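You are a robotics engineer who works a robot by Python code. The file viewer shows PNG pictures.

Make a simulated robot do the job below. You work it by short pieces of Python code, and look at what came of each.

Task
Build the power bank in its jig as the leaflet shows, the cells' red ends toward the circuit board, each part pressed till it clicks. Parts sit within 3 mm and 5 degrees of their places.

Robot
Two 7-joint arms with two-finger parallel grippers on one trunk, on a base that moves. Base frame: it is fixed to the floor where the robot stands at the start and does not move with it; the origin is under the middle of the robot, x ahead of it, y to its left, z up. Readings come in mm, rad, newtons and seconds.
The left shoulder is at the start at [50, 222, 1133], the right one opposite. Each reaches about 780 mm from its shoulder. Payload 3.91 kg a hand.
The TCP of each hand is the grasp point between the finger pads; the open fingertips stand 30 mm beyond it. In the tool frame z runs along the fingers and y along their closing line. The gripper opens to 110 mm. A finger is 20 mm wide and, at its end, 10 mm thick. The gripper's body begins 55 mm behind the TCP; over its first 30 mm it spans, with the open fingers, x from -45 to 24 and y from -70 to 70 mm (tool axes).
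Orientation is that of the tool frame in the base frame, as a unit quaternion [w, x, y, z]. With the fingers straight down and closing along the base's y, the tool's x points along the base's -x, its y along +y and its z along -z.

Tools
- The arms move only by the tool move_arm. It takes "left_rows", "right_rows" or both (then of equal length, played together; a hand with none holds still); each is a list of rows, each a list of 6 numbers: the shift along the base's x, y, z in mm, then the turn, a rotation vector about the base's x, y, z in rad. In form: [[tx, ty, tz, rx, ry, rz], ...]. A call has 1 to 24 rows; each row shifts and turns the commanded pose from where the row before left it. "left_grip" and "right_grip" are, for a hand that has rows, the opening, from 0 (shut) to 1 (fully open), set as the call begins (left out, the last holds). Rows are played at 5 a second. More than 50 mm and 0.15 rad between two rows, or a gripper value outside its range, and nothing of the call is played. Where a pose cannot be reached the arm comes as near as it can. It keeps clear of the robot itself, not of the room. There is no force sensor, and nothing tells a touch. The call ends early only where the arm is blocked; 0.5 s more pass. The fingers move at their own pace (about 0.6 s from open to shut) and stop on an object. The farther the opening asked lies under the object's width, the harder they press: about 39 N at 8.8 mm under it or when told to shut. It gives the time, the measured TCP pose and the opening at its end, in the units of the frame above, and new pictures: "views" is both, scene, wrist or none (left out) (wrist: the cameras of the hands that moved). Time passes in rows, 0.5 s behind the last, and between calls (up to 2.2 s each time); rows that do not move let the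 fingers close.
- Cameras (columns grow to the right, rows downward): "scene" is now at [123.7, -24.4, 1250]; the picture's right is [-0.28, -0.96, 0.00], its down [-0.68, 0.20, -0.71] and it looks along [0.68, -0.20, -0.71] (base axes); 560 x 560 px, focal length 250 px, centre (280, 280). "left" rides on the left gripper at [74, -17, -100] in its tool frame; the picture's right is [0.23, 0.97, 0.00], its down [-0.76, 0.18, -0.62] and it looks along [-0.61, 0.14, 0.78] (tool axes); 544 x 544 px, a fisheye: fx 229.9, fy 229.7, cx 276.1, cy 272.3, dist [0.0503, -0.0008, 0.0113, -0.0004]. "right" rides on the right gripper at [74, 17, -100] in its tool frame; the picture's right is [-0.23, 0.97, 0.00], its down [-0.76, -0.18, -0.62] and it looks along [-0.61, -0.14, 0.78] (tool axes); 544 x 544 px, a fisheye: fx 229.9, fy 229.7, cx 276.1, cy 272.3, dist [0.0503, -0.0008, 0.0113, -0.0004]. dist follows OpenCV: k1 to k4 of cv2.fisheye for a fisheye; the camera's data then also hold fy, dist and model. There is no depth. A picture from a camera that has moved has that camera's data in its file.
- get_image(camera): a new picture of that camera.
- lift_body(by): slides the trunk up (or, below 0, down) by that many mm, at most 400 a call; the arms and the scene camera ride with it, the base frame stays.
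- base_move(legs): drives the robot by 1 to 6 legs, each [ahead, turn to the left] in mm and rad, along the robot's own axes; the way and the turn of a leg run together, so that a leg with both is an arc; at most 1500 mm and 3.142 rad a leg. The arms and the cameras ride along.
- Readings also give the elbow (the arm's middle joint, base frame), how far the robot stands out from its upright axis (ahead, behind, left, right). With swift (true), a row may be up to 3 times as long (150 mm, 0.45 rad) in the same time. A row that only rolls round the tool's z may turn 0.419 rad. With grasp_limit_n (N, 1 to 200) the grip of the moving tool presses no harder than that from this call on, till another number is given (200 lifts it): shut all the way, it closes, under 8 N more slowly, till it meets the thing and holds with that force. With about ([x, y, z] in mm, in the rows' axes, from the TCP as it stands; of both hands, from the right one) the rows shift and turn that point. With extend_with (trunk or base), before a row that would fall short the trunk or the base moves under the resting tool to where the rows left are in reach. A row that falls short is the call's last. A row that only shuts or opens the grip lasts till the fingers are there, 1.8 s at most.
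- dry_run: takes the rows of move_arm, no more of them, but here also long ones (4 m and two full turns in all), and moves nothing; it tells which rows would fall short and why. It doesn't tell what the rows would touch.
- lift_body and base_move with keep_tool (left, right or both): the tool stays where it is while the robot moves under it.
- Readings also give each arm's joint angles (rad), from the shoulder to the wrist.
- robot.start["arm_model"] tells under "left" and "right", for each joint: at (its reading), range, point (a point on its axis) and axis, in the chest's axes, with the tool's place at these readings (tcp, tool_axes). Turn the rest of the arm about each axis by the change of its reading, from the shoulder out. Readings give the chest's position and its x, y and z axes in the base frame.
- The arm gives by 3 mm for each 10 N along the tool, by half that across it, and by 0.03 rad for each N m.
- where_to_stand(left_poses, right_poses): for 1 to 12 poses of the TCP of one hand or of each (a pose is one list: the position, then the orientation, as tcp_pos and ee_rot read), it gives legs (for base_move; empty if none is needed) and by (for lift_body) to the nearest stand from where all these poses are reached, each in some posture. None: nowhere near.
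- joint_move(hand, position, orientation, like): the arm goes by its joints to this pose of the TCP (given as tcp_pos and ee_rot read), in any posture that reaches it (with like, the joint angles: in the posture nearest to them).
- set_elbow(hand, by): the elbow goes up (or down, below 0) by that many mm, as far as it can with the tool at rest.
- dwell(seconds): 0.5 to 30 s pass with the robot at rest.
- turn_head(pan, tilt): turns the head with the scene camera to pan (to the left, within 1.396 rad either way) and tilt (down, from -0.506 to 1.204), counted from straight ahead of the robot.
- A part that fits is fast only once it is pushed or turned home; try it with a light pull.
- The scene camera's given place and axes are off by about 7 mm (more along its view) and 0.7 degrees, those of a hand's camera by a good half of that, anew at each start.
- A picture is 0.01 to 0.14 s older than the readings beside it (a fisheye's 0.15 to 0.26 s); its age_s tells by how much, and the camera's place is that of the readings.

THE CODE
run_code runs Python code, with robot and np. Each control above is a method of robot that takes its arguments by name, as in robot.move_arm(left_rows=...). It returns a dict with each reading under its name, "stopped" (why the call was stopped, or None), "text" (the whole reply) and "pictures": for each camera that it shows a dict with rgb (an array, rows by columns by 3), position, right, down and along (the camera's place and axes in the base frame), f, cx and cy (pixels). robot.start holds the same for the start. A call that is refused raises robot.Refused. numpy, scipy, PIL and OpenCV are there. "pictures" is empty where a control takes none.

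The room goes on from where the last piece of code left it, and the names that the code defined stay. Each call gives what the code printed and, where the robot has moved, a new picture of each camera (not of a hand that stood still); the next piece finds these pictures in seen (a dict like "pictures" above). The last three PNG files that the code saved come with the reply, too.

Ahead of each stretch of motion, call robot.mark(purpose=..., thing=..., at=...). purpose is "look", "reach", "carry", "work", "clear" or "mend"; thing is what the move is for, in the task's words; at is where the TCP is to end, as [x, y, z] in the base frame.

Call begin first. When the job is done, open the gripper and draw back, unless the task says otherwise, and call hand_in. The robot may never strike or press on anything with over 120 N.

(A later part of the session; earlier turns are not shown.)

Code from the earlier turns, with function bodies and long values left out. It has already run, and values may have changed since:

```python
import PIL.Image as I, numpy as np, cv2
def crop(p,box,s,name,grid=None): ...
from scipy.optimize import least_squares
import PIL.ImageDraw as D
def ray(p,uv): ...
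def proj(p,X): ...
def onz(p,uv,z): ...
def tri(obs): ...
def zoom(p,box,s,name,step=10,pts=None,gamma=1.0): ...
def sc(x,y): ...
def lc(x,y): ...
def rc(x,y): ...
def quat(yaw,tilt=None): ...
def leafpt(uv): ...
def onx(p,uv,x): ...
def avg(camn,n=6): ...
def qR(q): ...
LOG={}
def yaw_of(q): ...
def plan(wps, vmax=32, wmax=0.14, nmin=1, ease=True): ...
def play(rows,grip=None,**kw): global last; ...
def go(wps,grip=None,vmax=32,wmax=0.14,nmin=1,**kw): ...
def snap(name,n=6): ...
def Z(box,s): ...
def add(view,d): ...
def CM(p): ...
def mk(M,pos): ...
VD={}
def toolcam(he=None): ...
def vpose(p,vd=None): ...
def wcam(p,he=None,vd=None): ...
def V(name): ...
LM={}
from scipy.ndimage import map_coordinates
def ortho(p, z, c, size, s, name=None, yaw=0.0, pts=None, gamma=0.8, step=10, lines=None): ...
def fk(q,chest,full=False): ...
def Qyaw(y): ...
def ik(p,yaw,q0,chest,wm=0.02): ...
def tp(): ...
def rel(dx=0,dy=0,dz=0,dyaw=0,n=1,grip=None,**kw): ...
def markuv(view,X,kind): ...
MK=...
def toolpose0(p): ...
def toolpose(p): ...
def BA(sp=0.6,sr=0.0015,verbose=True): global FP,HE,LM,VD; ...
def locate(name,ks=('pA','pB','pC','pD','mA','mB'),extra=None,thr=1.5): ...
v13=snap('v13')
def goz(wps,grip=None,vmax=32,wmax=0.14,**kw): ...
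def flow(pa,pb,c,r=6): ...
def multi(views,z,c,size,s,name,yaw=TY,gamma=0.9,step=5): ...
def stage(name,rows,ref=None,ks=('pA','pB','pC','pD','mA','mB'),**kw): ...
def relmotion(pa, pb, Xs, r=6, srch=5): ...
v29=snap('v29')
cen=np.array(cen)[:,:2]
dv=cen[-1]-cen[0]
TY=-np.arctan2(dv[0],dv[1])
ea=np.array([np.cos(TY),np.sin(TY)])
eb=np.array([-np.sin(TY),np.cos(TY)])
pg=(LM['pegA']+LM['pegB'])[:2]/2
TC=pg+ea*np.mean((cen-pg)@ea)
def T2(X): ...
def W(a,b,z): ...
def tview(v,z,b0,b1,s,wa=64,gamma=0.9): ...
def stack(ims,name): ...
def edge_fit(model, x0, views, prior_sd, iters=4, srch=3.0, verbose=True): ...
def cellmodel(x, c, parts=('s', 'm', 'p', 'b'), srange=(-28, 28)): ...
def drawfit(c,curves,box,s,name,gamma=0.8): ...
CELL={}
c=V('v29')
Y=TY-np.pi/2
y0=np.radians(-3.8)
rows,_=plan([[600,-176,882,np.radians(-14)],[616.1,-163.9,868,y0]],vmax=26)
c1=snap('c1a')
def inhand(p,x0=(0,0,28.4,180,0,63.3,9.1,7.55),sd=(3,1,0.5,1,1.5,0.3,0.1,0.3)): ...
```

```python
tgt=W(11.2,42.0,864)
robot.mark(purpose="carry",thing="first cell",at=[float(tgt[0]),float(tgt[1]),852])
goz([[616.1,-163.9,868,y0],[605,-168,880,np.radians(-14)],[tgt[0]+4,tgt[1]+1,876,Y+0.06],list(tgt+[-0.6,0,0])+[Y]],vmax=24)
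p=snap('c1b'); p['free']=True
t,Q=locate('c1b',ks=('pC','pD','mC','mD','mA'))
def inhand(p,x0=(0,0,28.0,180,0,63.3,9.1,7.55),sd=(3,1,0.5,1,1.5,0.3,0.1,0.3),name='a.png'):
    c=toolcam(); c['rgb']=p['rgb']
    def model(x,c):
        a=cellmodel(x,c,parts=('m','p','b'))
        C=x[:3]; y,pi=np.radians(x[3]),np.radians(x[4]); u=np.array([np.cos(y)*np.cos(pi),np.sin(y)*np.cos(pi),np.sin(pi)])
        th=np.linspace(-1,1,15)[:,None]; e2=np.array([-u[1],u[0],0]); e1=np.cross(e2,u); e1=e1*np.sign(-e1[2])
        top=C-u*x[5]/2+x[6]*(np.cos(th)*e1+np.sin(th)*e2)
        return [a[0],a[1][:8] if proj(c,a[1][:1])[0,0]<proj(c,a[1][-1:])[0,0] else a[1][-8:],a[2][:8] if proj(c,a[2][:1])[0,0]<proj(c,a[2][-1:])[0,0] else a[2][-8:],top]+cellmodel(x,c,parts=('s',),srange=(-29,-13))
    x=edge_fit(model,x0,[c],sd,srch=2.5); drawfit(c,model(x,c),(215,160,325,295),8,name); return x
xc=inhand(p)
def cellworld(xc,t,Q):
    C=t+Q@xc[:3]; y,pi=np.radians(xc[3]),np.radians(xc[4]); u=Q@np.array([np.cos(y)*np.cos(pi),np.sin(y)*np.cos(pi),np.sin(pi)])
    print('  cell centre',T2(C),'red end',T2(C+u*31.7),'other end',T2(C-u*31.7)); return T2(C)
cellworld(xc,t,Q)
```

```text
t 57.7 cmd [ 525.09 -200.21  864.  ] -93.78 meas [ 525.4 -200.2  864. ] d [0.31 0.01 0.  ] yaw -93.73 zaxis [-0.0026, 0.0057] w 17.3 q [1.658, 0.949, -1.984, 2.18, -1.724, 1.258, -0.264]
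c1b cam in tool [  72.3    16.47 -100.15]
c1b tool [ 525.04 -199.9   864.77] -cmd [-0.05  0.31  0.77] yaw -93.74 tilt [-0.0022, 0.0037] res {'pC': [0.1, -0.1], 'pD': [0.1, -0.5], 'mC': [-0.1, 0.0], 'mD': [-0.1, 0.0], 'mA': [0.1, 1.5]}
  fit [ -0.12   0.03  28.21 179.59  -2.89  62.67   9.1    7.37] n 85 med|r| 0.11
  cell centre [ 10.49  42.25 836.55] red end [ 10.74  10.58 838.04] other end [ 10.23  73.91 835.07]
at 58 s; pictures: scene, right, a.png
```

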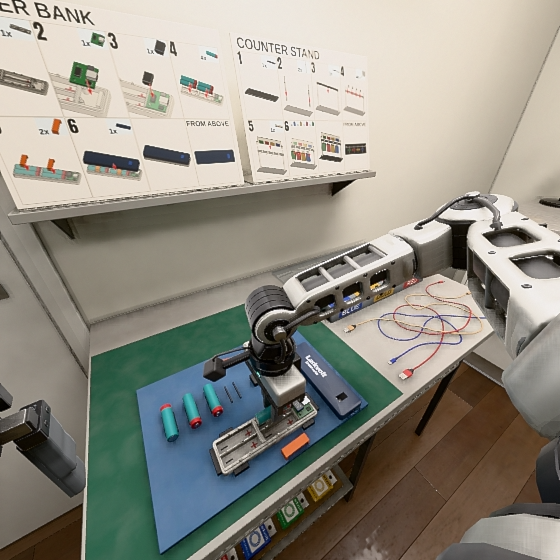

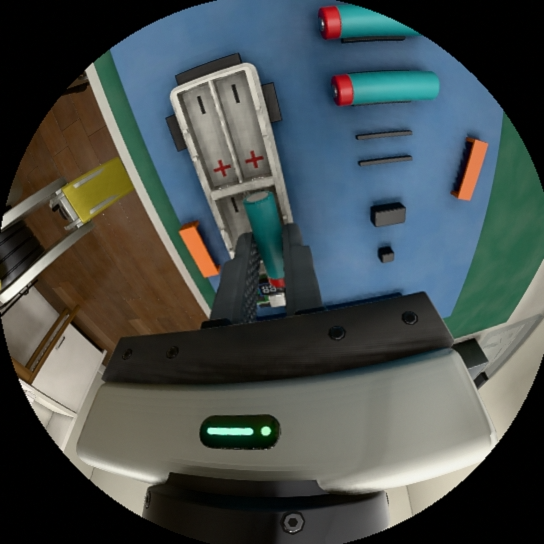

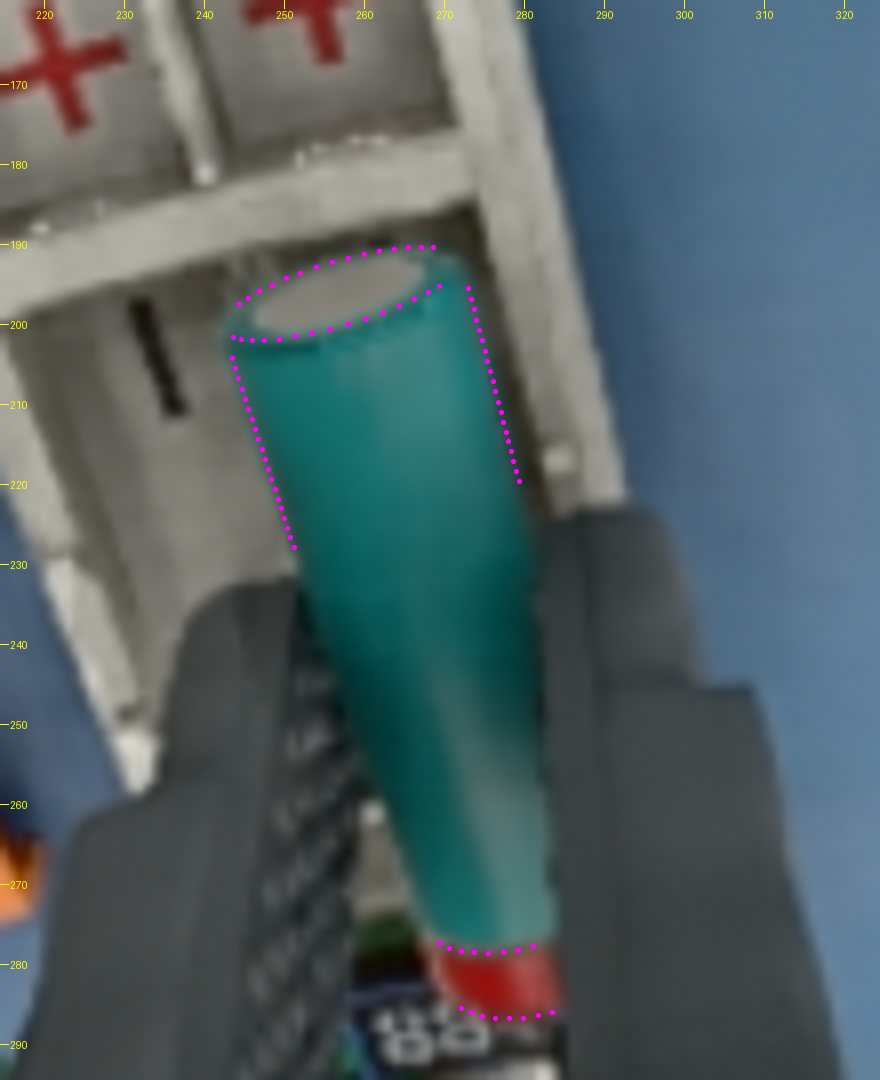

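```python
KB=('pC','pD','mC','mD')
p=stage('c1c',[[0.7,-0.15,-2,0,0,0],[0,0,-2.5,0,0,0],[0,0,-2.5,0,0,0]],ks=KB)
t,Q=vpose(p,VD['c1c'])
xc=inhand(p,sd=(3,1,0.3,1,0.2,0.2,0.1,0.2)); cellworld(xc,t,Q)
```

```text
t 58.8 cmd [ 525.79 -200.36  857.  ] -93.78 meas [ 525.1 -200.6  856.7] d [-0.69 -0.24 -0.3 ] yaw -93.65 zaxis [-0.0041, 0.0044] w 17.3 q [1.642, 0.944, -1.991, 2.171, -1.742, 1.246, -0.264]
c1c cam in tool [  72.04   18.04 -100.98]
c1c tool [ 525.56 -200.59  856.66] -cmd [-0.23 -0.23 -0.34] yaw -93.66 tilt [-0.0036, 0.0041] res {'pC': [-0.2, 0.1], 'pD': [0.0, -0.1], 'mC': [-0.0, -0.1], 'mD': [0.1, 0.1]}
  fit [ -0.    -0.08  27.98 180.58   0.04  65.03   8.9    7.76] n 85 med|r| 0.18
  cell centre [ 10.9   41.71 828.67] red end [ 10.65  10.02 828.53] other end [ 11.16  73.41 828.82]
at 59 s; pictures: scene, right, a.png
```

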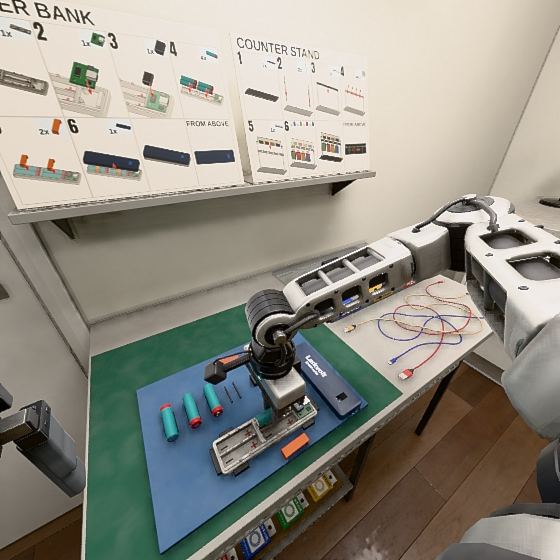

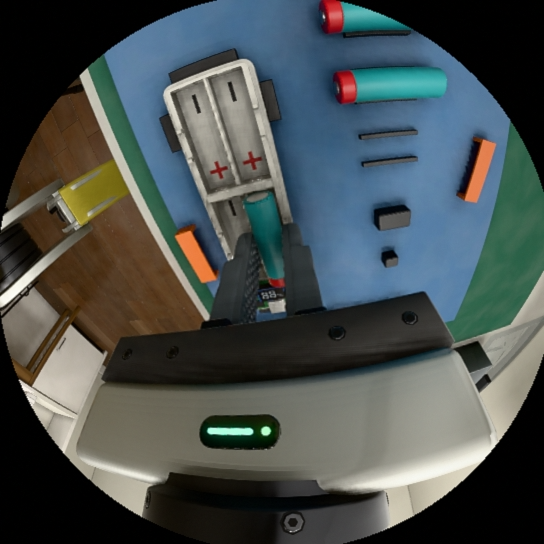

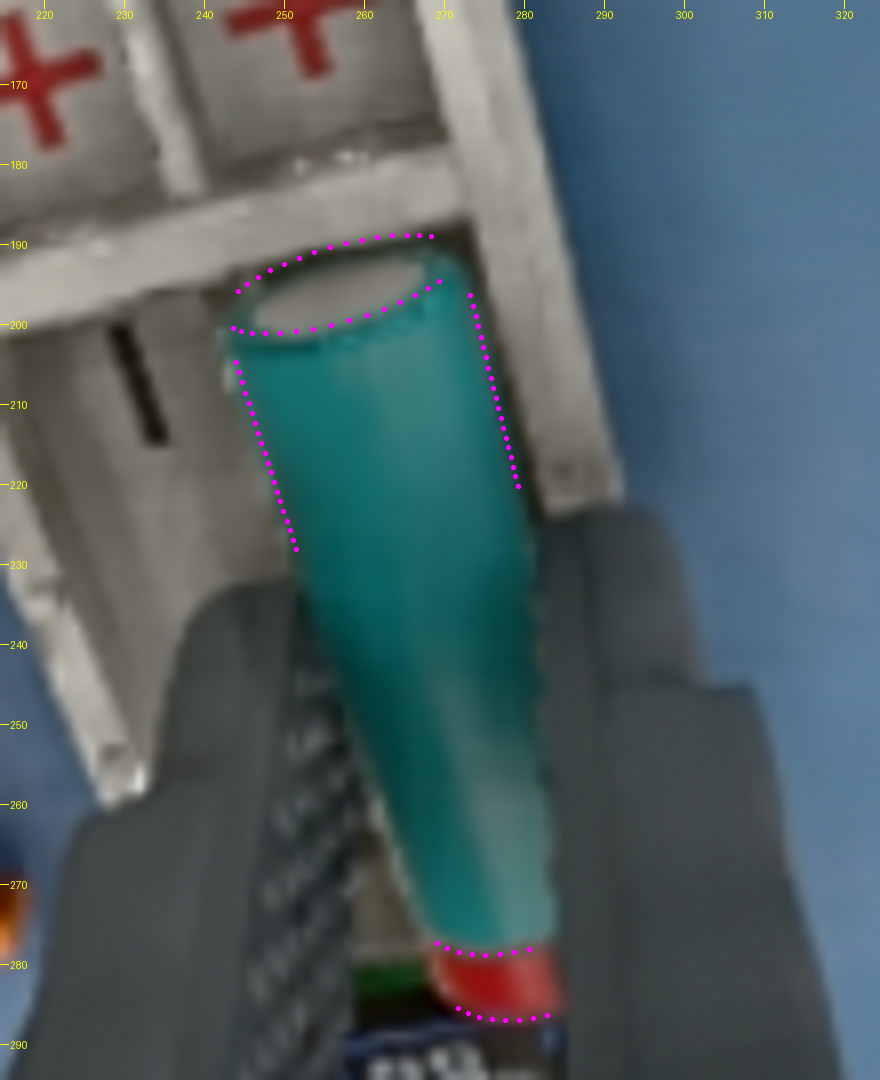

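```python
p=stage('c1d',[[0.2,0.3,-2.3,0,0,0],[0,0,-2.2,0,0,0]],ks=KB)
play([[0,0,0,0,0,0],[0,0,0,0,0,0],[0,0,5,0,0,0],[0,0,5.5,0,0,0]],grip=0.22)
p=snap('c1e'); t,Q=locate('c1e',KB)
def bayfit(name,a,b,z=821,parts=('m','p','b','s'),srange=(-29,-13),out='a.png',sd=(1,1,3,1,1.5,0.2,0.1,0.2)):
    c=V(name); C=W(a,b,z)
    def model(x,c): return cellmodel(x,c,parts=parts,srange=srange)
    x=edge_fit(model,list(C)+[np.degrees(Y),0,63.3,9.1,7.55],[c],sd,srch=2.5)
    uv=proj(c,C)[0].astype(int); drawfit(c,model(x,c),(uv[0]-55,uv[1]-75,uv[0]+55,uv[1]+60),8,out); print('  in tray',T2(x[:3]),'yaw',round(x[3]-np.degrees(Y),2),'pitch',round(x[4],2)); return x
zoom(p,(215,160,325,295),8,'a.png',gamma=0.8)
zoom(LOG['c1d'],(215,160,325,295),8,'b.png',gamma=0.8)
```

```text
t 59.6 cmd [ 525.99 -200.06  852.5 ] -93.78 meas [ 524.1 -200.4  853.1] d [-1.89 -0.34  0.6 ] yaw -93.65 zaxis [-0.0013, 0.0043] w 17.3 q [1.688, 0.934, -2.037, 2.173, -1.726, 1.223, -0.258]
c1d cam in tool [  73.26   20.05 -100.52]
c1d tool [ 525.63 -200.15  852.45] -cmd [-0.37 -0.09 -0.05] yaw -93.66 tilt [-0.0013, 0.0038] res {'pC': [-0.1, 0.0], 'pD': [-0.0, -0.1], 'mC': [0.0, -0.0], 'mD': [0.1, 0.1]}
t 61.0 cmd [ 525.99 -200.06  863.  ] -93.78 meas [ 526.  -200.1  863.5] d [ 0.01 -0.04  0.5 ] yaw -94.13 zaxis [-0.0013, 0.0043] w 24.4 q [1.705, 0.941, -2.021, 2.182, -1.702, 1.244, -0.255]
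c1e cam in tool [  72.52   17.99 -100.03]
c1e tool [ 525.97 -200.21  860.24] -cmd [-0.02 -0.15 -2.76] yaw -94.16 tilt [-0.0015, 0.0038] res {'pC': [0.0, -0.0], 'pD': [-0.0, -0.3], 'mC': [-0.1, -0.0], 'mD': [0.0, 0.4]}
at 61 s; pictures: scene, right, a.png, b.png
```

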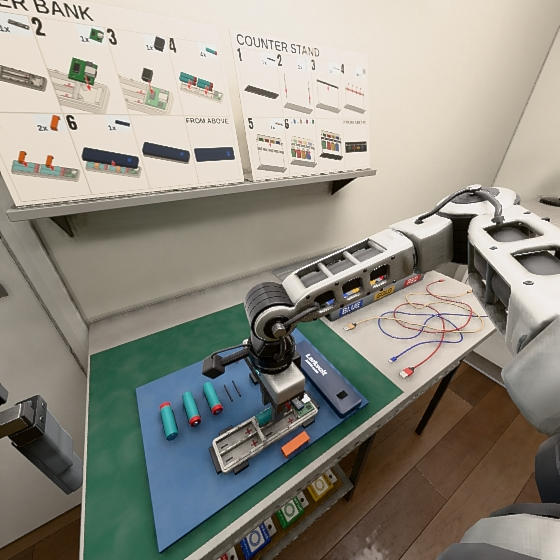

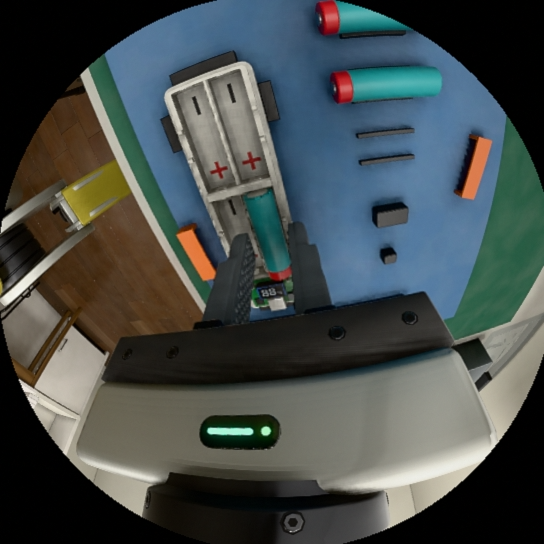

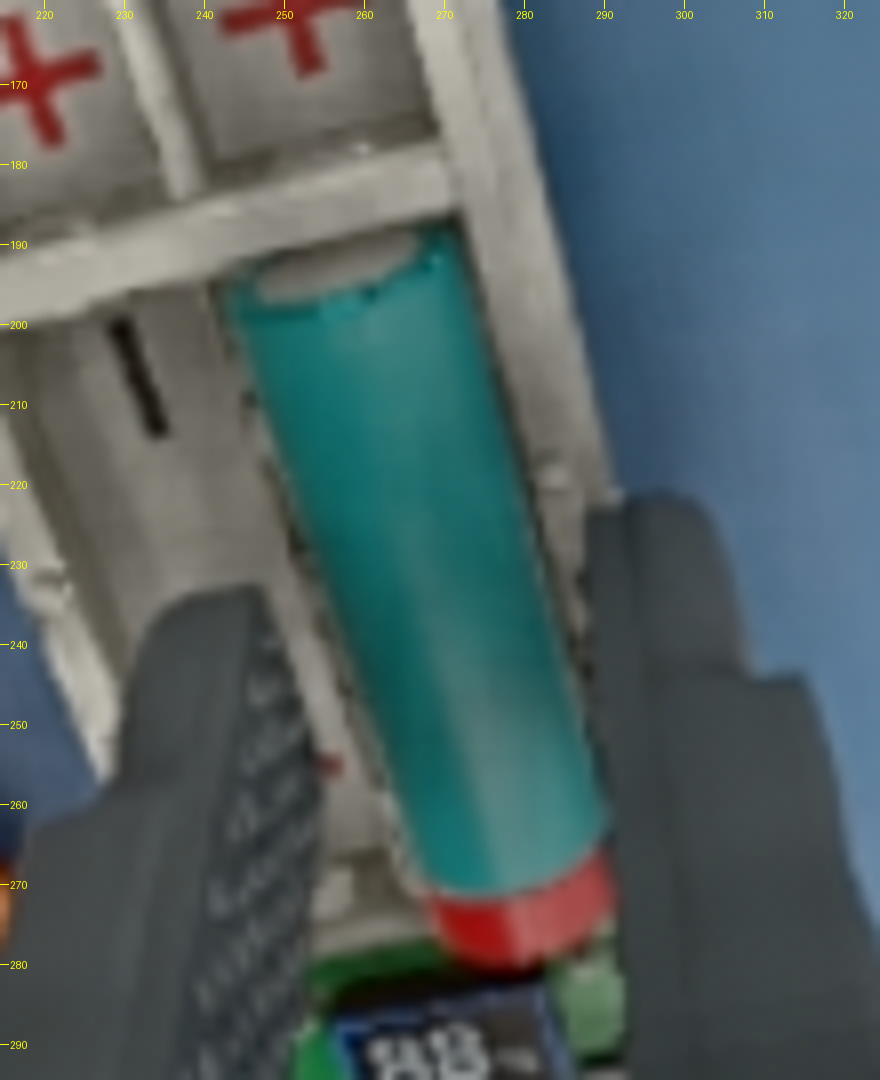

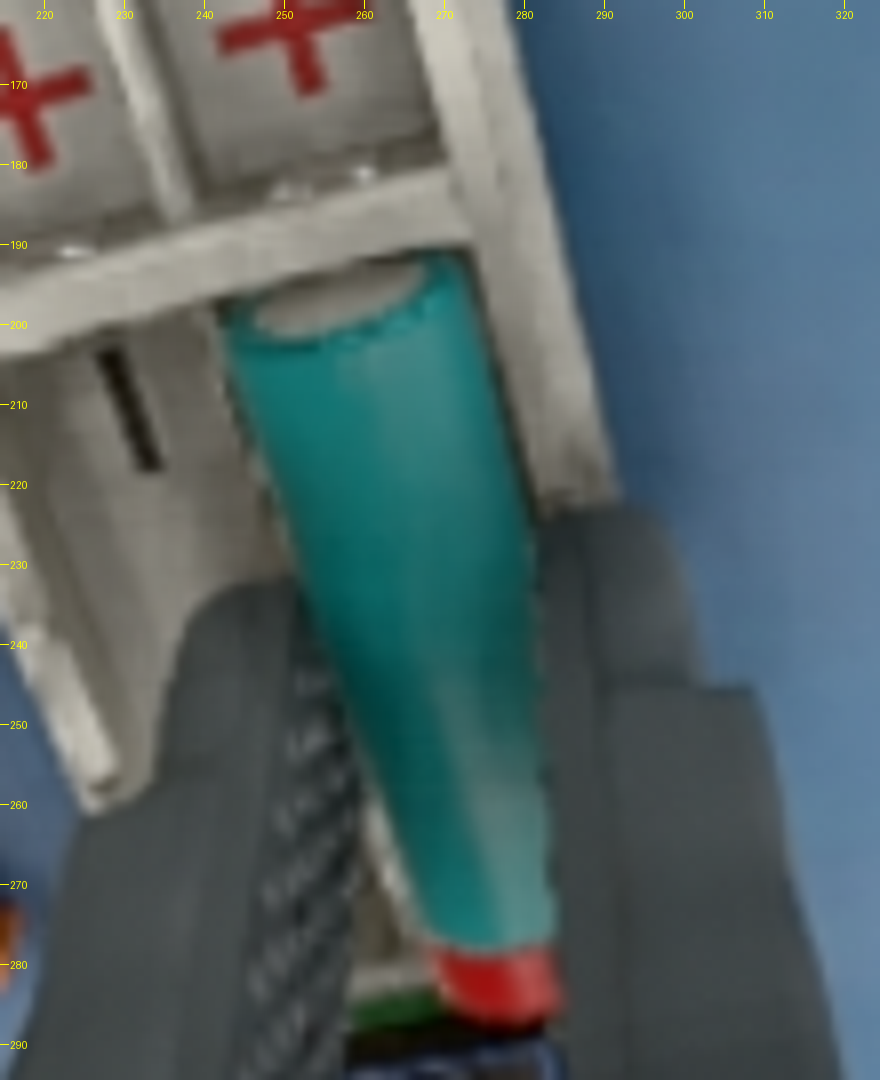

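```python
p=snap('c1e'); VD.pop('c1e'); t,Q=locate('c1e',KB)
def bayfit(name,a,b,z=821,out='a.png',sd=(1,1,3,1,1.5,0.1,0.05,0.1),sides=(0,1),srange=(-29,-10),L=63.3):
    c=V(name); C=W(a,b,z)
    def model(x,c):
        A=cellmodel(x,c,parts=('p','b')); S_=cellmodel(x,c,parts=('s',),srange=srange)
        C=x[:3]; y,pi=np.radians(x[3]),np.radians(x[4]); u=np.array([np.cos(y)*np.cos(pi),np.sin(y)*np.cos(pi),np.sin(pi)])
        th=np.linspace(-0.9,0.9,15)[:,None]; e2=np.array([-u[1],u[0],0]); e1=np.cross(e2,u); e1=e1*np.sign(e1[2])
        top=C-u*(x[5]/2+0.35)+(x[6]-1.9)*(np.cos(th)*e1+np.sin(th)*e2)
        return [A[0][2:-2],A[1][2:-2],top]+[S_[i] for i in sides]
    x=edge_fit(model,list(C)+[np.degrees(Y),0,L,9.1,7.55],[c],sd,srch=2.5)
    uv=proj(c,C)[0].astype(int); drawfit(c,model(x,c),(uv[0]-55,uv[1]-65,uv[0]+55,uv[1]+60),8,out); print('  in tray',T2(x[:3]),'yaw',round(x[3]-np.degrees(Y),2),'pitch',round(x[4],2)); return x
x=bayfit('c1e',11.2,42,sd=(1,0.3,3,1,1.5,0.1,0.05,0.1))
```

```text
c1e cam in tool [  72.52   17.99 -100.03]
c1e tool [ 525.98 -200.21  860.27] -cmd [-0.01 -0.15 -2.73] yaw -94.15 tilt [-0.0015, 0.0038] res {'pC': [0.0, -0.0], 'pD': [-0.0, -0.3], 'mC': [-0.1, -0.0], 'mD': [0.0, 0.4]}
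  fit [ 526.13 -200.36  824.54  -93.96   -0.37   63.28    9.4     7.61] n 77 med|r| 0.19
  in tray [ 11.64  41.88 824.54] yaw -0.18 pitch -0.37
at 61 s; pictures: a.png
```

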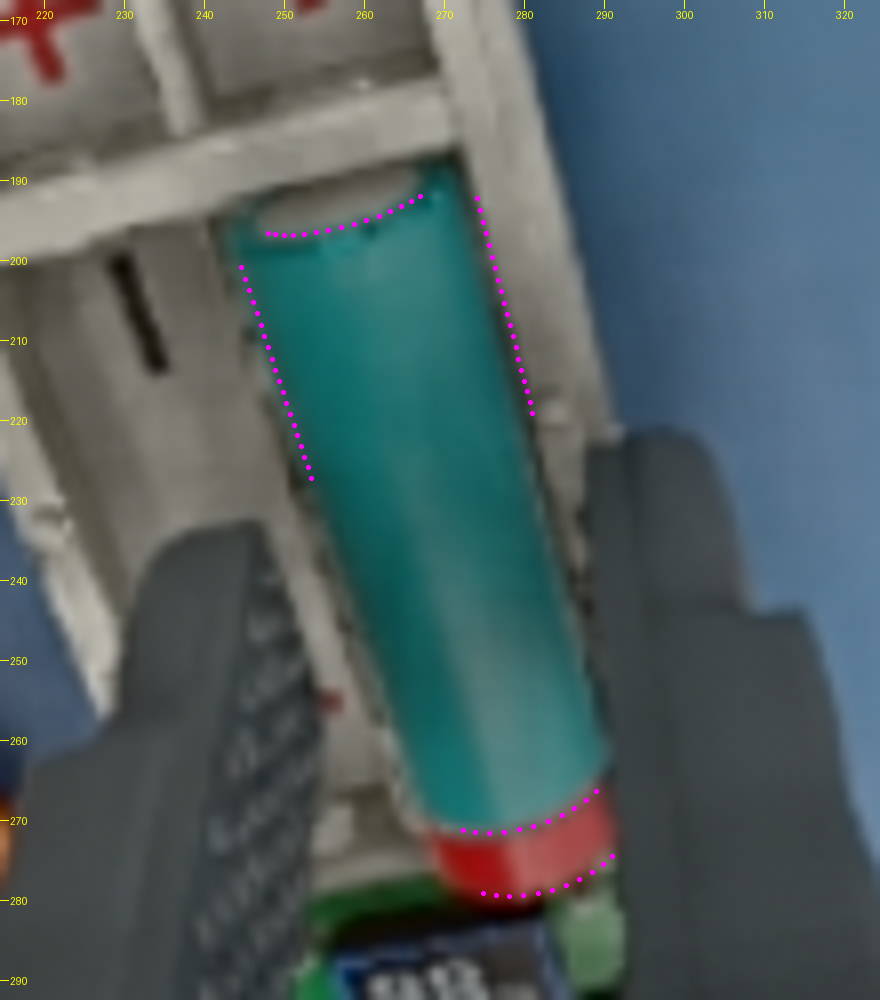

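```python
print(p['age_s'],LOG['c1d']['age_s'],v13['age_s'],v29['age_s'])
ST2=np.array([LM['j4'],LM['j5'],LM['j6'],LM['sm'],LM['bg']+[13,0,0],LM['bg']-[13,0,0],[473,-179,817],[460,-224,817],[588,-123,818],[600,-151,812],[635,-154,812]])
TR2=np.array([LM[k] for k in KB]+[W(20,146,819.8),W(-20,146,819.8),W(-21,78,822)])
for a_,b_ in (('c1c','c1e'),('c1c','c1d')):
    print(a_,b_,'cmd',LOG[b_]['cmd']-LOG[a_]['cmd'],'hand vs tray',*relmotion(LOG[a_],LOG[b_],TR2),'| vs static',*relmotion(LOG[a_],LOG[b_],ST2))
r=robot.dwell(seconds=0.5); last=r
p=snap('c1f'); t,Q=locate('c1f',KB)
x=bayfit('c1f',11.2,42,z=823,sd=(1,0.3,3,1,1.5,0.1,0.05,0.1))
```

```text
0.191 0.192 0.201 0.184
c1c c1e cmd [0.2 0.3 6. ] hand vs tray [0.79 0.4  3.5 ] [-0.37  0.14 -0.24] 0.21918819925264177 | vs static [0.18 0.1  3.37] [-0.15 -0.04 -0.49] 0.07661463802484056
c1c c1d cmd [ 0.2  0.3 -4.5] hand vs tray [ 0.15  0.37 -4.67] [ 0.4  -0.12  0.02] 0.1694477076231936 | vs static [ 0.09  0.15 -4.33] [-0.13 -0.21  0.04] 0.08625212807680542
c1f cam in tool [ 72.42  18.   -99.93]
c1f tool [ 526.37 -199.62  862.48] -cmd [ 0.38  0.44 -0.52] yaw -94.14 tilt [-0.0017, 0.004] res {'pC': [-0.0, 0.0], 'pD': [0.1, -0.3], 'mC': [-0.1, 0.0], 'mD': [-0.1, 0.1]}
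  fit [ 525.99 -200.42  824.38  -94.13   -0.51   63.28    9.49    7.59] n 77 med|r| 0.19
  in tray [ 11.51  41.8  824.38] yaw -0.35 pitch -0.51
at 61 s; pictures: scene, a.png
```

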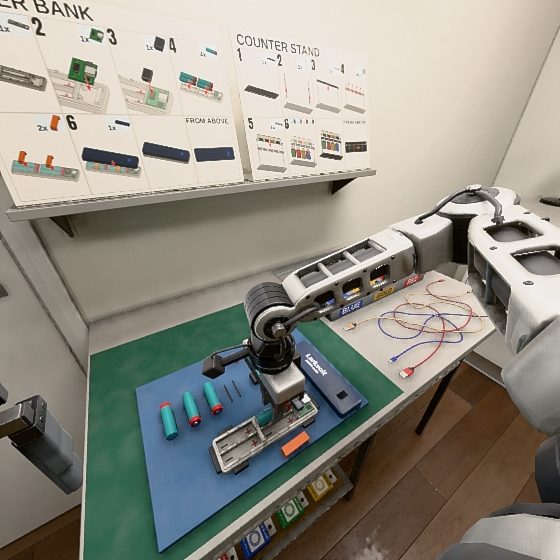

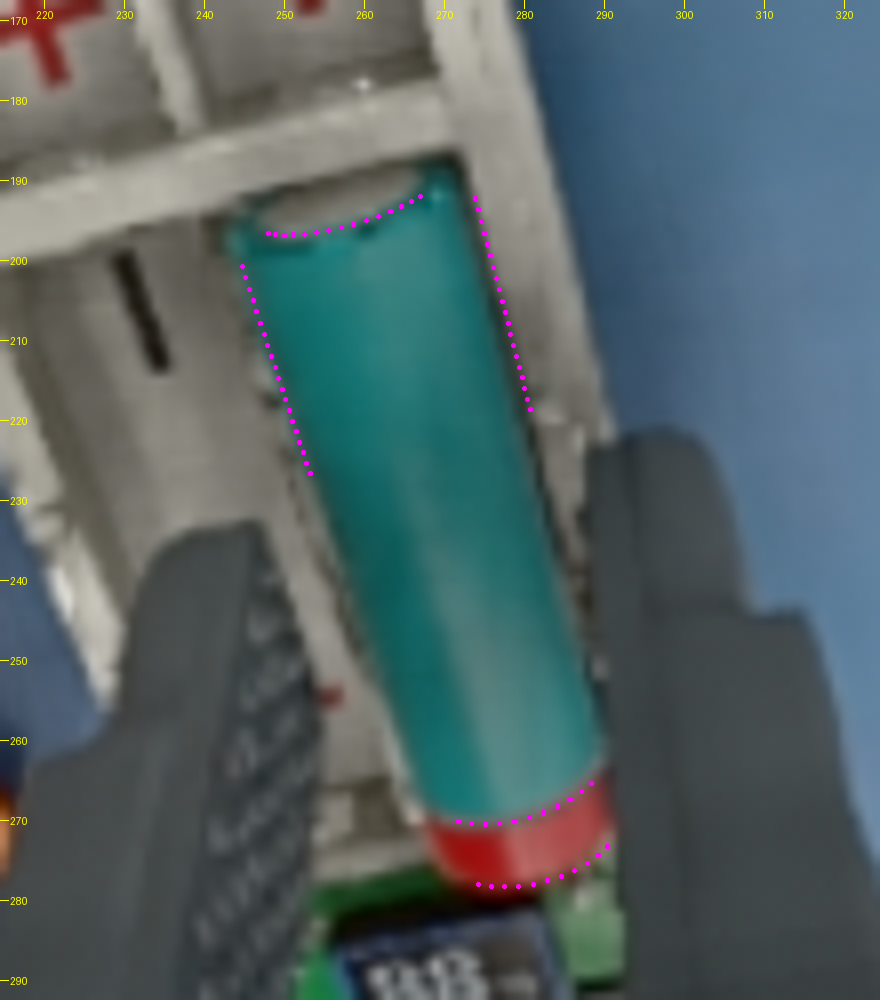

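```python
Z0=[0,0,0,0,0,0]
robot.mark(purpose="work",thing="first cell",at=[526,-200.1,859])
play([[0,0,4.5,0,0,0]])
play([Z0,[0,0,-3,0,0,0],[0,0,-2.5,0,0,0],Z0],grip=0.0)
p=snap('c1g'); locate('c1g',KB)
p=stage('c1h',[[0,0,-2,0,0,0],Z0],ks=KB)
p=stage('c1i',[[0,0,-2.5,0,0,0],Z0],ks=KB)
zoom(LOG['c1g'],(215,160,325,295),8,'a.png',gamma=0.8)
zoom(p,(215,160,325,295),8,'b.png',gamma=0.8)
```

```text
t 61.9 cmd [ 525.99 -200.06  867.5 ] -93.78 meas [ 525.3 -199.9  867.8] d [-0.69  0.16  0.3 ] yaw -94.13 zaxis [-0.0013, 0.0043] w 24.4 q [1.714, 0.942, -2.014, 2.187, -1.691, 1.251, -0.257]
t 64.3 cmd [ 525.99 -200.06  862.  ] -93.78 meas [ 525.8 -198.7  864.2] d [-0.19  1.36  2.2 ] yaw -94.13 zaxis [0.0001, 0.0028] w 0.4 q [1.705, 0.942, -2.018, 2.183, -1.702, 1.246, -0.257]
c1g cam in tool [  70.51   18.58 -100.8 ]
c1g tool [ 526.24 -199.94  863.66] -cmd [0.25 0.12 1.66] yaw -94.11 tilt [0.0005, 0.0029] res {'pC': [-0.0, 0.0], 'pD': [0.0, -0.2], 'mC': [-0.1, -0.0], 'mD': [0.0, 0.2]}
t 64.8 cmd [ 525.99 -200.06  860.  ] -93.78 meas [ 525.8 -200.   863.4] d [-0.19  0.06  3.4 ] yaw -93.97 zaxis [0.003, 0.0056] w 0.4 q [1.703, 0.944, -2.018, 2.182, -1.705, 1.244, -0.258]
c1h cam in tool [  71.83   18.77 -100.84]
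c1h tool [ 526.63 -200.07  863.  ] -cmd [ 0.64 -0.01  3.  ] yaw -94.0 tilt [0.0026, 0.005] res {'pC': [-0.1, 0.0], 'pD': [0.1, -0.2], 'mC': [-0.0, 0.1], 'mD': [0.0, 0.0]}
t 65.3 cmd [ 525.99 -200.06  857.5 ] -93.78 meas [ 526.  -200.2  861.2] d [ 0.01 -0.14  3.7 ] yaw -94.05 zaxis [0.0001, 0.0028] w 0.4 q [1.696, 0.939, -2.021, 2.176, -1.71, 1.239, -0.257]
c1i cam in tool [ 71.83  17.98 -98.3 ]
c1i tool [ 526.62 -200.04  860.27] -cmd [0.63 0.02 2.77] yaw -94.12 tilt [-0.0, 0.0032] res {'pC': [-0.0, 0.1], 'pD': [0.2, -0.1], 'mC': [-0.2, -0.0], 'mD': [0.0, 0.0]}
at 65 s; pictures: scene, right, a.png, b.png
```

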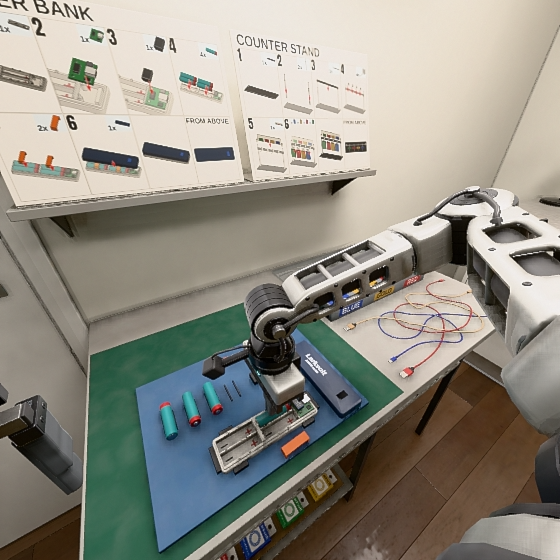

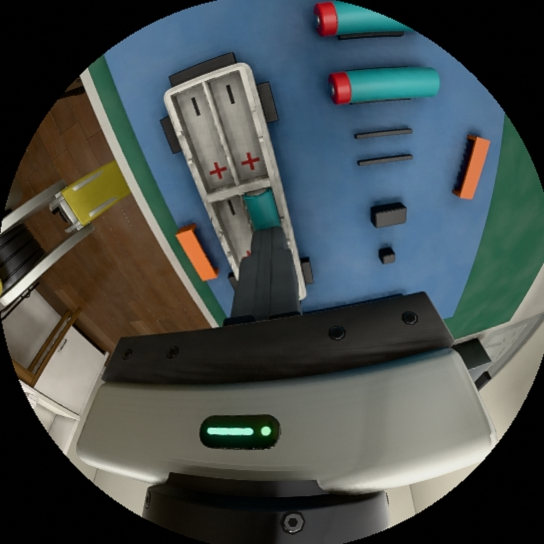

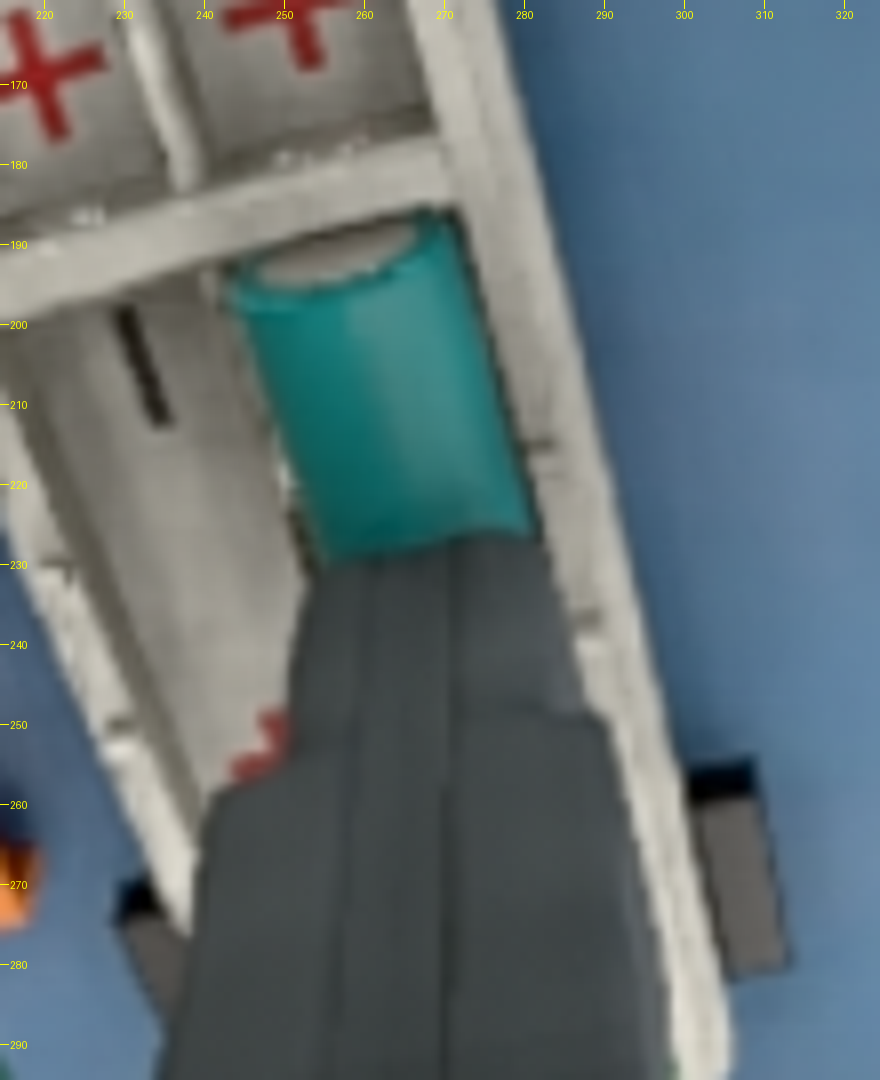

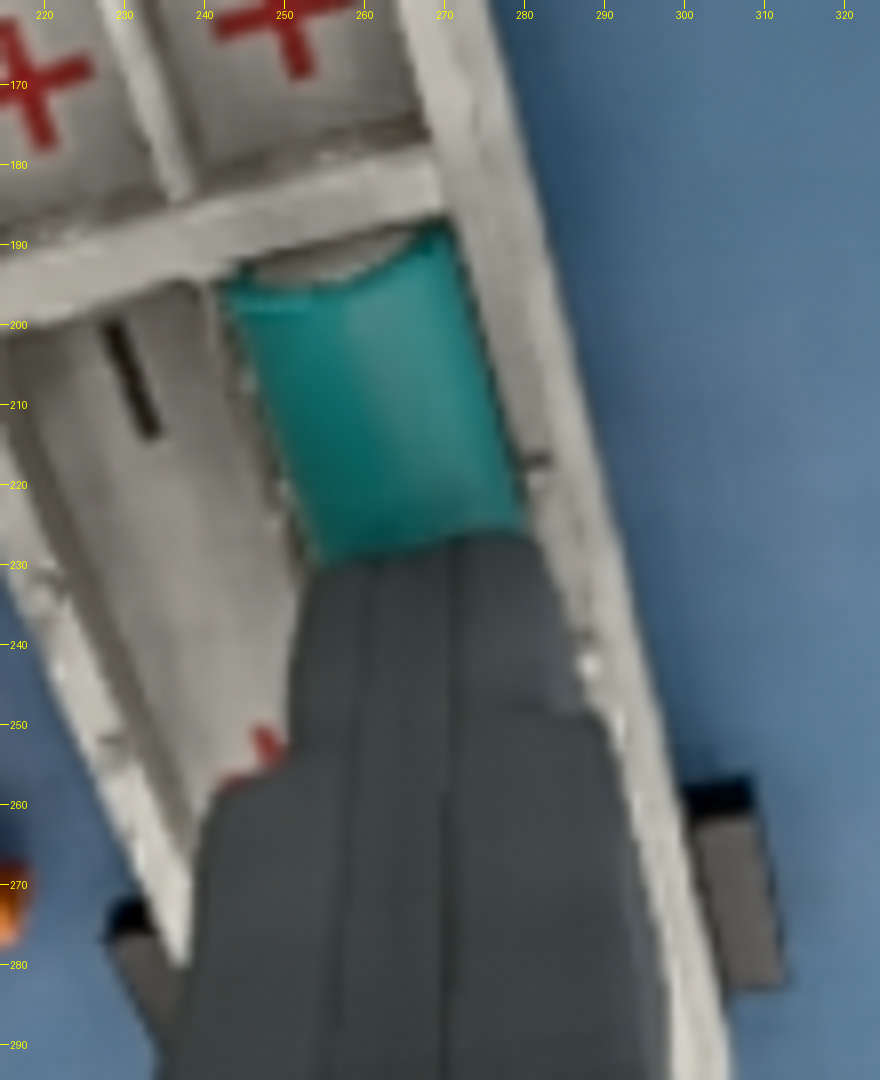

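```python
p=stage('c1j',[[0,0,-2,0,0,0],[0,0,-2,0,0,0],Z0],ks=KB)
print(*relmotion(LOG['c1i'],LOG['c1j'],ST2))
```

```text
t 66.0 cmd [ 525.99 -200.06  853.5 ] -93.78 meas [ 526.3 -200.1  858.6] d [ 0.31 -0.04  5.1 ] yaw -94.13 zaxis [0.0014, -0.0015] w 0.4 q [1.689, 0.935, -2.021, 2.173, -1.719, 1.237, -0.251]
c1j cam in tool [  72.53   17.86 -102.47]
c1j tool [ 527.08 -199.83  858.1 ] -cmd [1.09 0.23 4.6 ] yaw -94.15 tilt [0.0013, -0.0003] res {'pC': [0.0, -0.0], 'pD': [0.1, -0.3], 'mC': [-0.1, 0.0], 'mD': [0.0, 0.2]}
[ 0.44 -0.05 -3.11] [ 0.04  0.03 -0.02] 0.08429926368146227
at 66 s; pictures: scene
```

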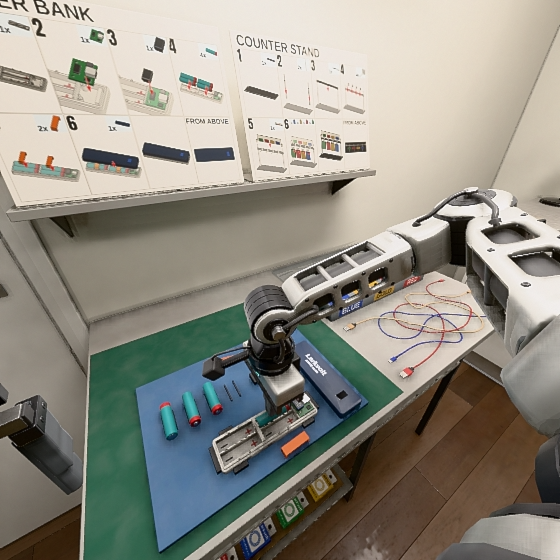

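```python
p=stage('c1k',[[0,0,-1.5,0,0,0],[0,0,-1.5,0,0,0],Z0],ks=KB)
print(*relmotion(LOG['c1j'],LOG['c1k'],ST2))
```

```text
t 66.7 cmd [ 525.99 -200.06  850.5 ] -93.78 meas [ 526.3 -200.1  858.5] d [ 0.31 -0.04  8.  ] yaw -94.13 zaxis [0.0057, -0.0002] w 0.4 q [1.688, 0.937, -2.021, 2.175, -1.724, 1.236, -0.251]
c1k cam in tool [ 72.4   18.49 -99.78]
c1k tool [ 527.12 -199.86  857.58] -cmd [1.13 0.2  7.08] yaw -94.15 tilt [0.0056, 0.0011] res {'pC': [-0.1, 0.1], 'pD': [0.1, -0.3], 'mC': [-0.1, -0.1], 'mD': [0.1, 0.3]}
[ 0.18  0.08 -0.14] [-0.16 -0.33  0.03] 0.11455060090896914
at 67 s; pictures: scene
```

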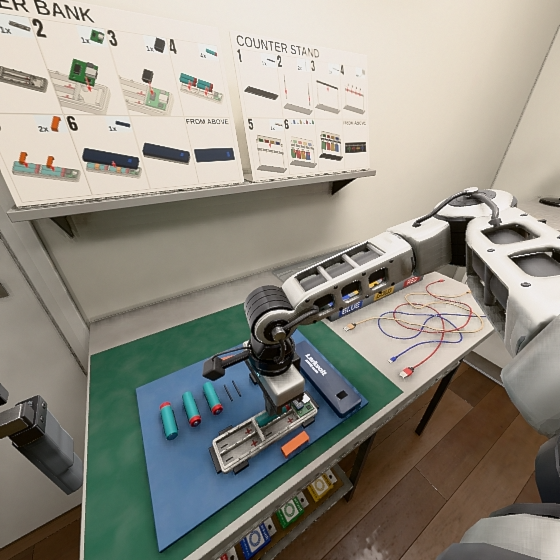

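```python
play([[-0.2,0,5,0,0,0],[-0.3,0,5.5,0,0,0]])
play([Z0,[0,0,-4,0,0,0],[0,0,-4.7,0,0,0],Z0],grip=0.23)
rel(n=1,grip=0.0,grasp_limit_n=10)
p=snap('c1l'); locate('c1l',KB)
p=stage('c1m',[[0,0,1.4,0,0,0],[0,0,1.4,0,0,0],Z0,Z0],ks=KB)
print('hand vs tray',*relmotion(LOG['c1l'],LOG['c1m'],TR2),'| vs static',*relmotion(LOG['c1l'],LOG['c1m'],ST2))
print({k:flow(LOG['c1l'],LOG['c1m'],c).tolist() for k,c in dict(cellend=(250,198),red=(274,276),wall=(270,187),plus=(251,165),disp=(264,297)).items()})
zoom(LOG['c1l'],(215,160,325,305),7,'a.png',gamma=0.8)
zoom(p,(215,160,325,305),7,'b.png',gamma=0.8)
```

```text
t 67.6 cmd [ 525.49 -200.06  861.  ] -93.78 meas [ 524.8 -200.4  861. ] d [-0.69 -0.34  0.  ] yaw -94.13 zaxis [-0.0013, 0.0043] w 0.4 q [1.693, 0.944, -2.016, 2.182, -1.71, 1.244, -0.255]
t 68.7 cmd [ 525.49 -200.06  852.3 ] -93.78 meas [ 525.  -199.6  853. ] d [-0.49  0.46  0.7 ] yaw -94.13 zaxis [-0.0013, 0.0043] w 24.7 q [1.674, 0.939, -2.023, 2.173, -1.731, 1.23, -0.253]
t 70.1 cmd [ 525.49 -200.06  852.3 ] -93.78 meas [ 524.7 -199.5  853.5] d [-0.79  0.56  1.2 ] yaw -94.05 zaxis [0.0014, -0.0015] w 15.5 q [1.674, 0.935, -2.023, 2.175, -1.735, 1.236, -0.248]
c1l cam in tool [  71.36   18.84 -100.87]
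c1l tool [ 525.91 -200.45  852.65] -cmd [ 0.41 -0.39  0.35] yaw -94.05 tilt [0.0004, -0.0022] res {'pC': [-0.0, 0.0], 'pD': [0.1, -0.2], 'mC': [-0.0, 0.0], 'mD': [-0.0, 0.1]}
t 71.9 cmd [ 525.49 -200.06  855.1 ] -93.78 meas [ 525.4 -199.8  857.8] d [-0.09  0.26  2.7 ] yaw -93.81 zaxis [0.0044, 0.0041] w 0.1 q [1.682, 0.944, -2.014, 2.182, -1.724, 1.239, -0.257]
c1m cam in tool [  72.55   17.66 -101.31]
c1m tool [ 525.91 -200.15  857.32] -cmd [ 0.42 -0.1   2.22] yaw -93.87 tilt [0.0038, 0.0036] res {'pC': [-0.1, 0.0], 'pD': [0.0, -0.1], 'mC': [0.0, -0.1], 'mD': [0.1, 0.2]}
hand vs tray [-0.31  0.55  5.08] [ 0.42 -1.05 -0.17] 0.36714064471162283 | vs static [0.25 0.64 5.21] [ 0.11 -0.35  0.14] 0.08499856424002547
{'cellend': [0.81, -2.02], 'red': [1.23, -5.63], 'wall': [0.25, -2.0], 'plus': [1.07, -0.8], 'disp': [6.14, 3.3]}
at 72 s; pictures: scene, a.png, b.png
```

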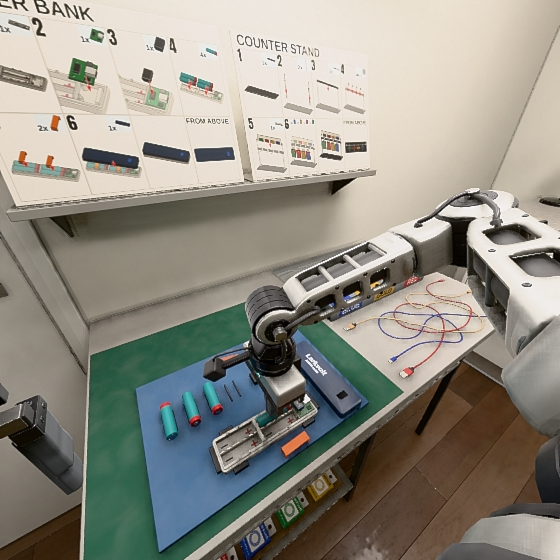

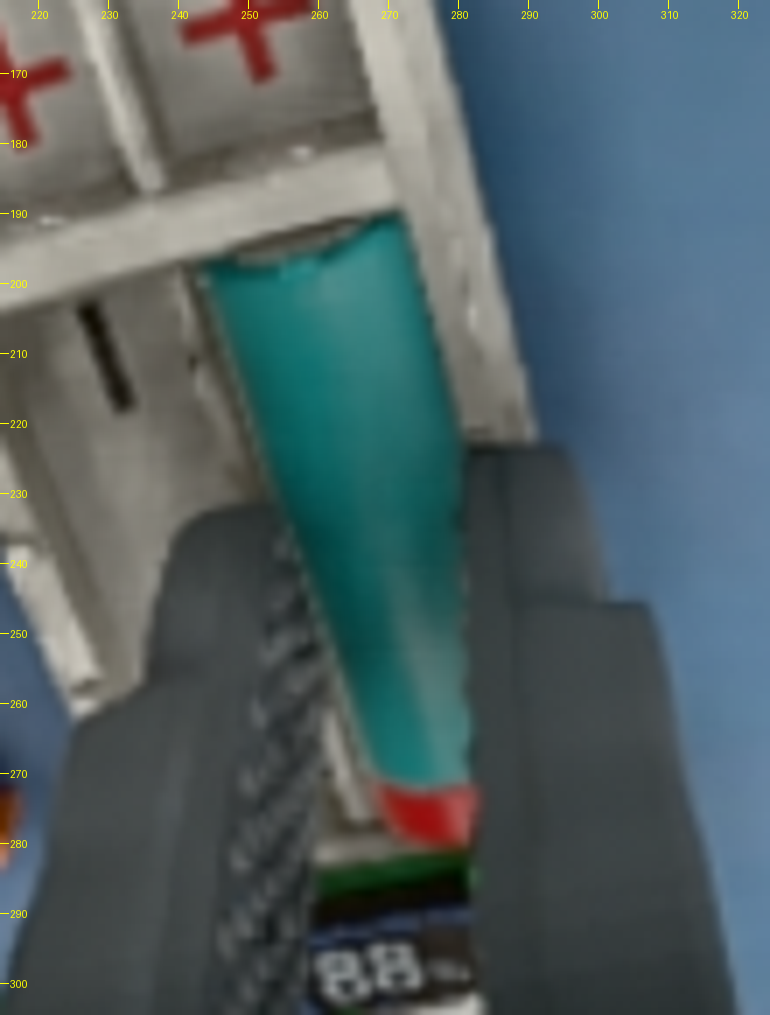

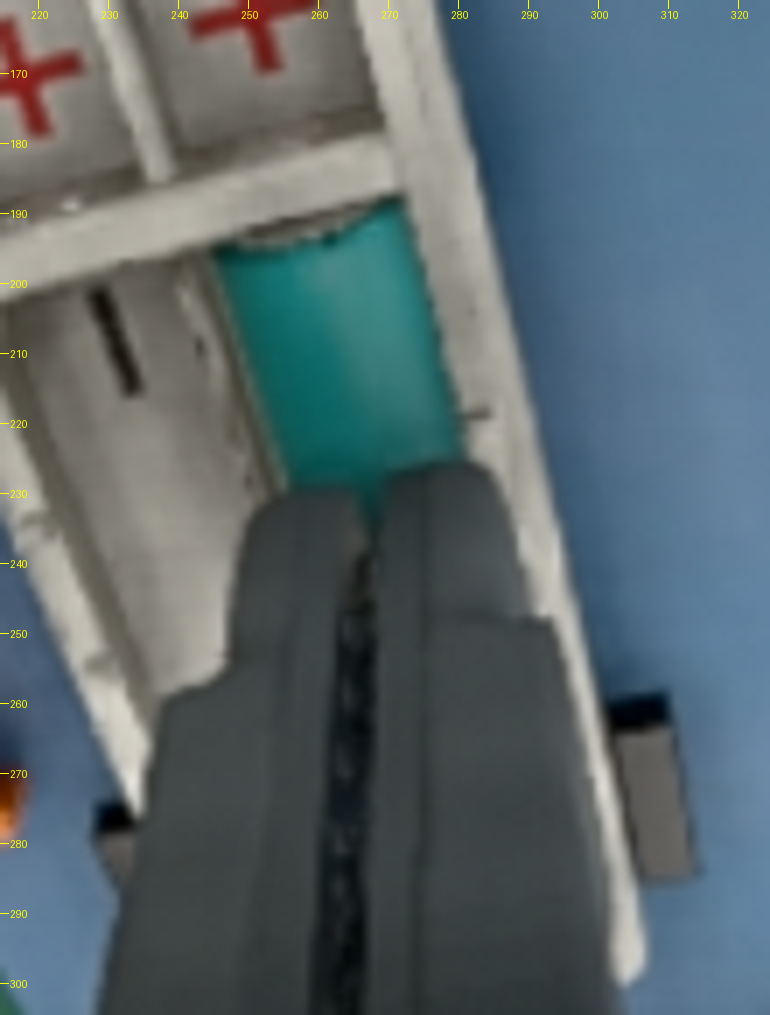

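```python
robot.mark(purpose="reach",thing="second cell",at=[619.6,-123.5,846])
y1=np.radians(-183.8)
rel(0,0,10,n=1)
rows,_=plan([[535,-192,878,Y-0.15],[612,-130,880,y1+0.12],[619.6,-123.5,868,y1]],vmax=26)
play(rows+[[0,0,-8,0,0,0],Z0],grip=0.27,grasp_limit_n=16)
p=snap('c2a'); p['free']=True
c=V('c2a')
x=edge_fit(lambda x,c:cellmodel(x,c,srange=(-29,-12)),CELL[3][:2].tolist()+[817.2,176.2,0,63.3,9.1,7.55],[c],[3,3,0.3,2,0.01,0.1,0.05,0.1])
t,Q=toolpose(p); print('in tool',Q.T@(x[:3]-t))
drawfit(c,cellmodel(x,c,srange=(-29,-12)),(215,150,325,285),8,'a.png')
```

```text
t 72.4 cmd [ 525.49 -200.06  865.1 ] -93.78 meas [ 524.6 -200.3  865.2] d [-0.89 -0.24  0.1 ] yaw -93.81 zaxis [0.0001, 0.0028] w 0.1 q [1.698, 0.951, -2.004, 2.19, -1.703, 1.257, -0.26]
t 75.7 cmd [ 619.6 -123.5  860. ] -183.8 meas [ 618.5 -123.9  859.9] d [-1.1 -0.4 -0.1] yaw 175.99 zaxis [-0.0019, 0.0021] w 30.1 q [1.614, 0.572, -1.897, 1.737, -1.581, 1.265, 1.23]
c2a cam in tool [  75.25   18.07 -100.99]
  fit [ 619.53 -123.94  816.96  176.64   -0.     63.24    9.12    7.16] n 85 med|r| 0.17
in tool [-0.11 -0.25 42.87]
at 76 s; pictures: scene, right, a.png
```

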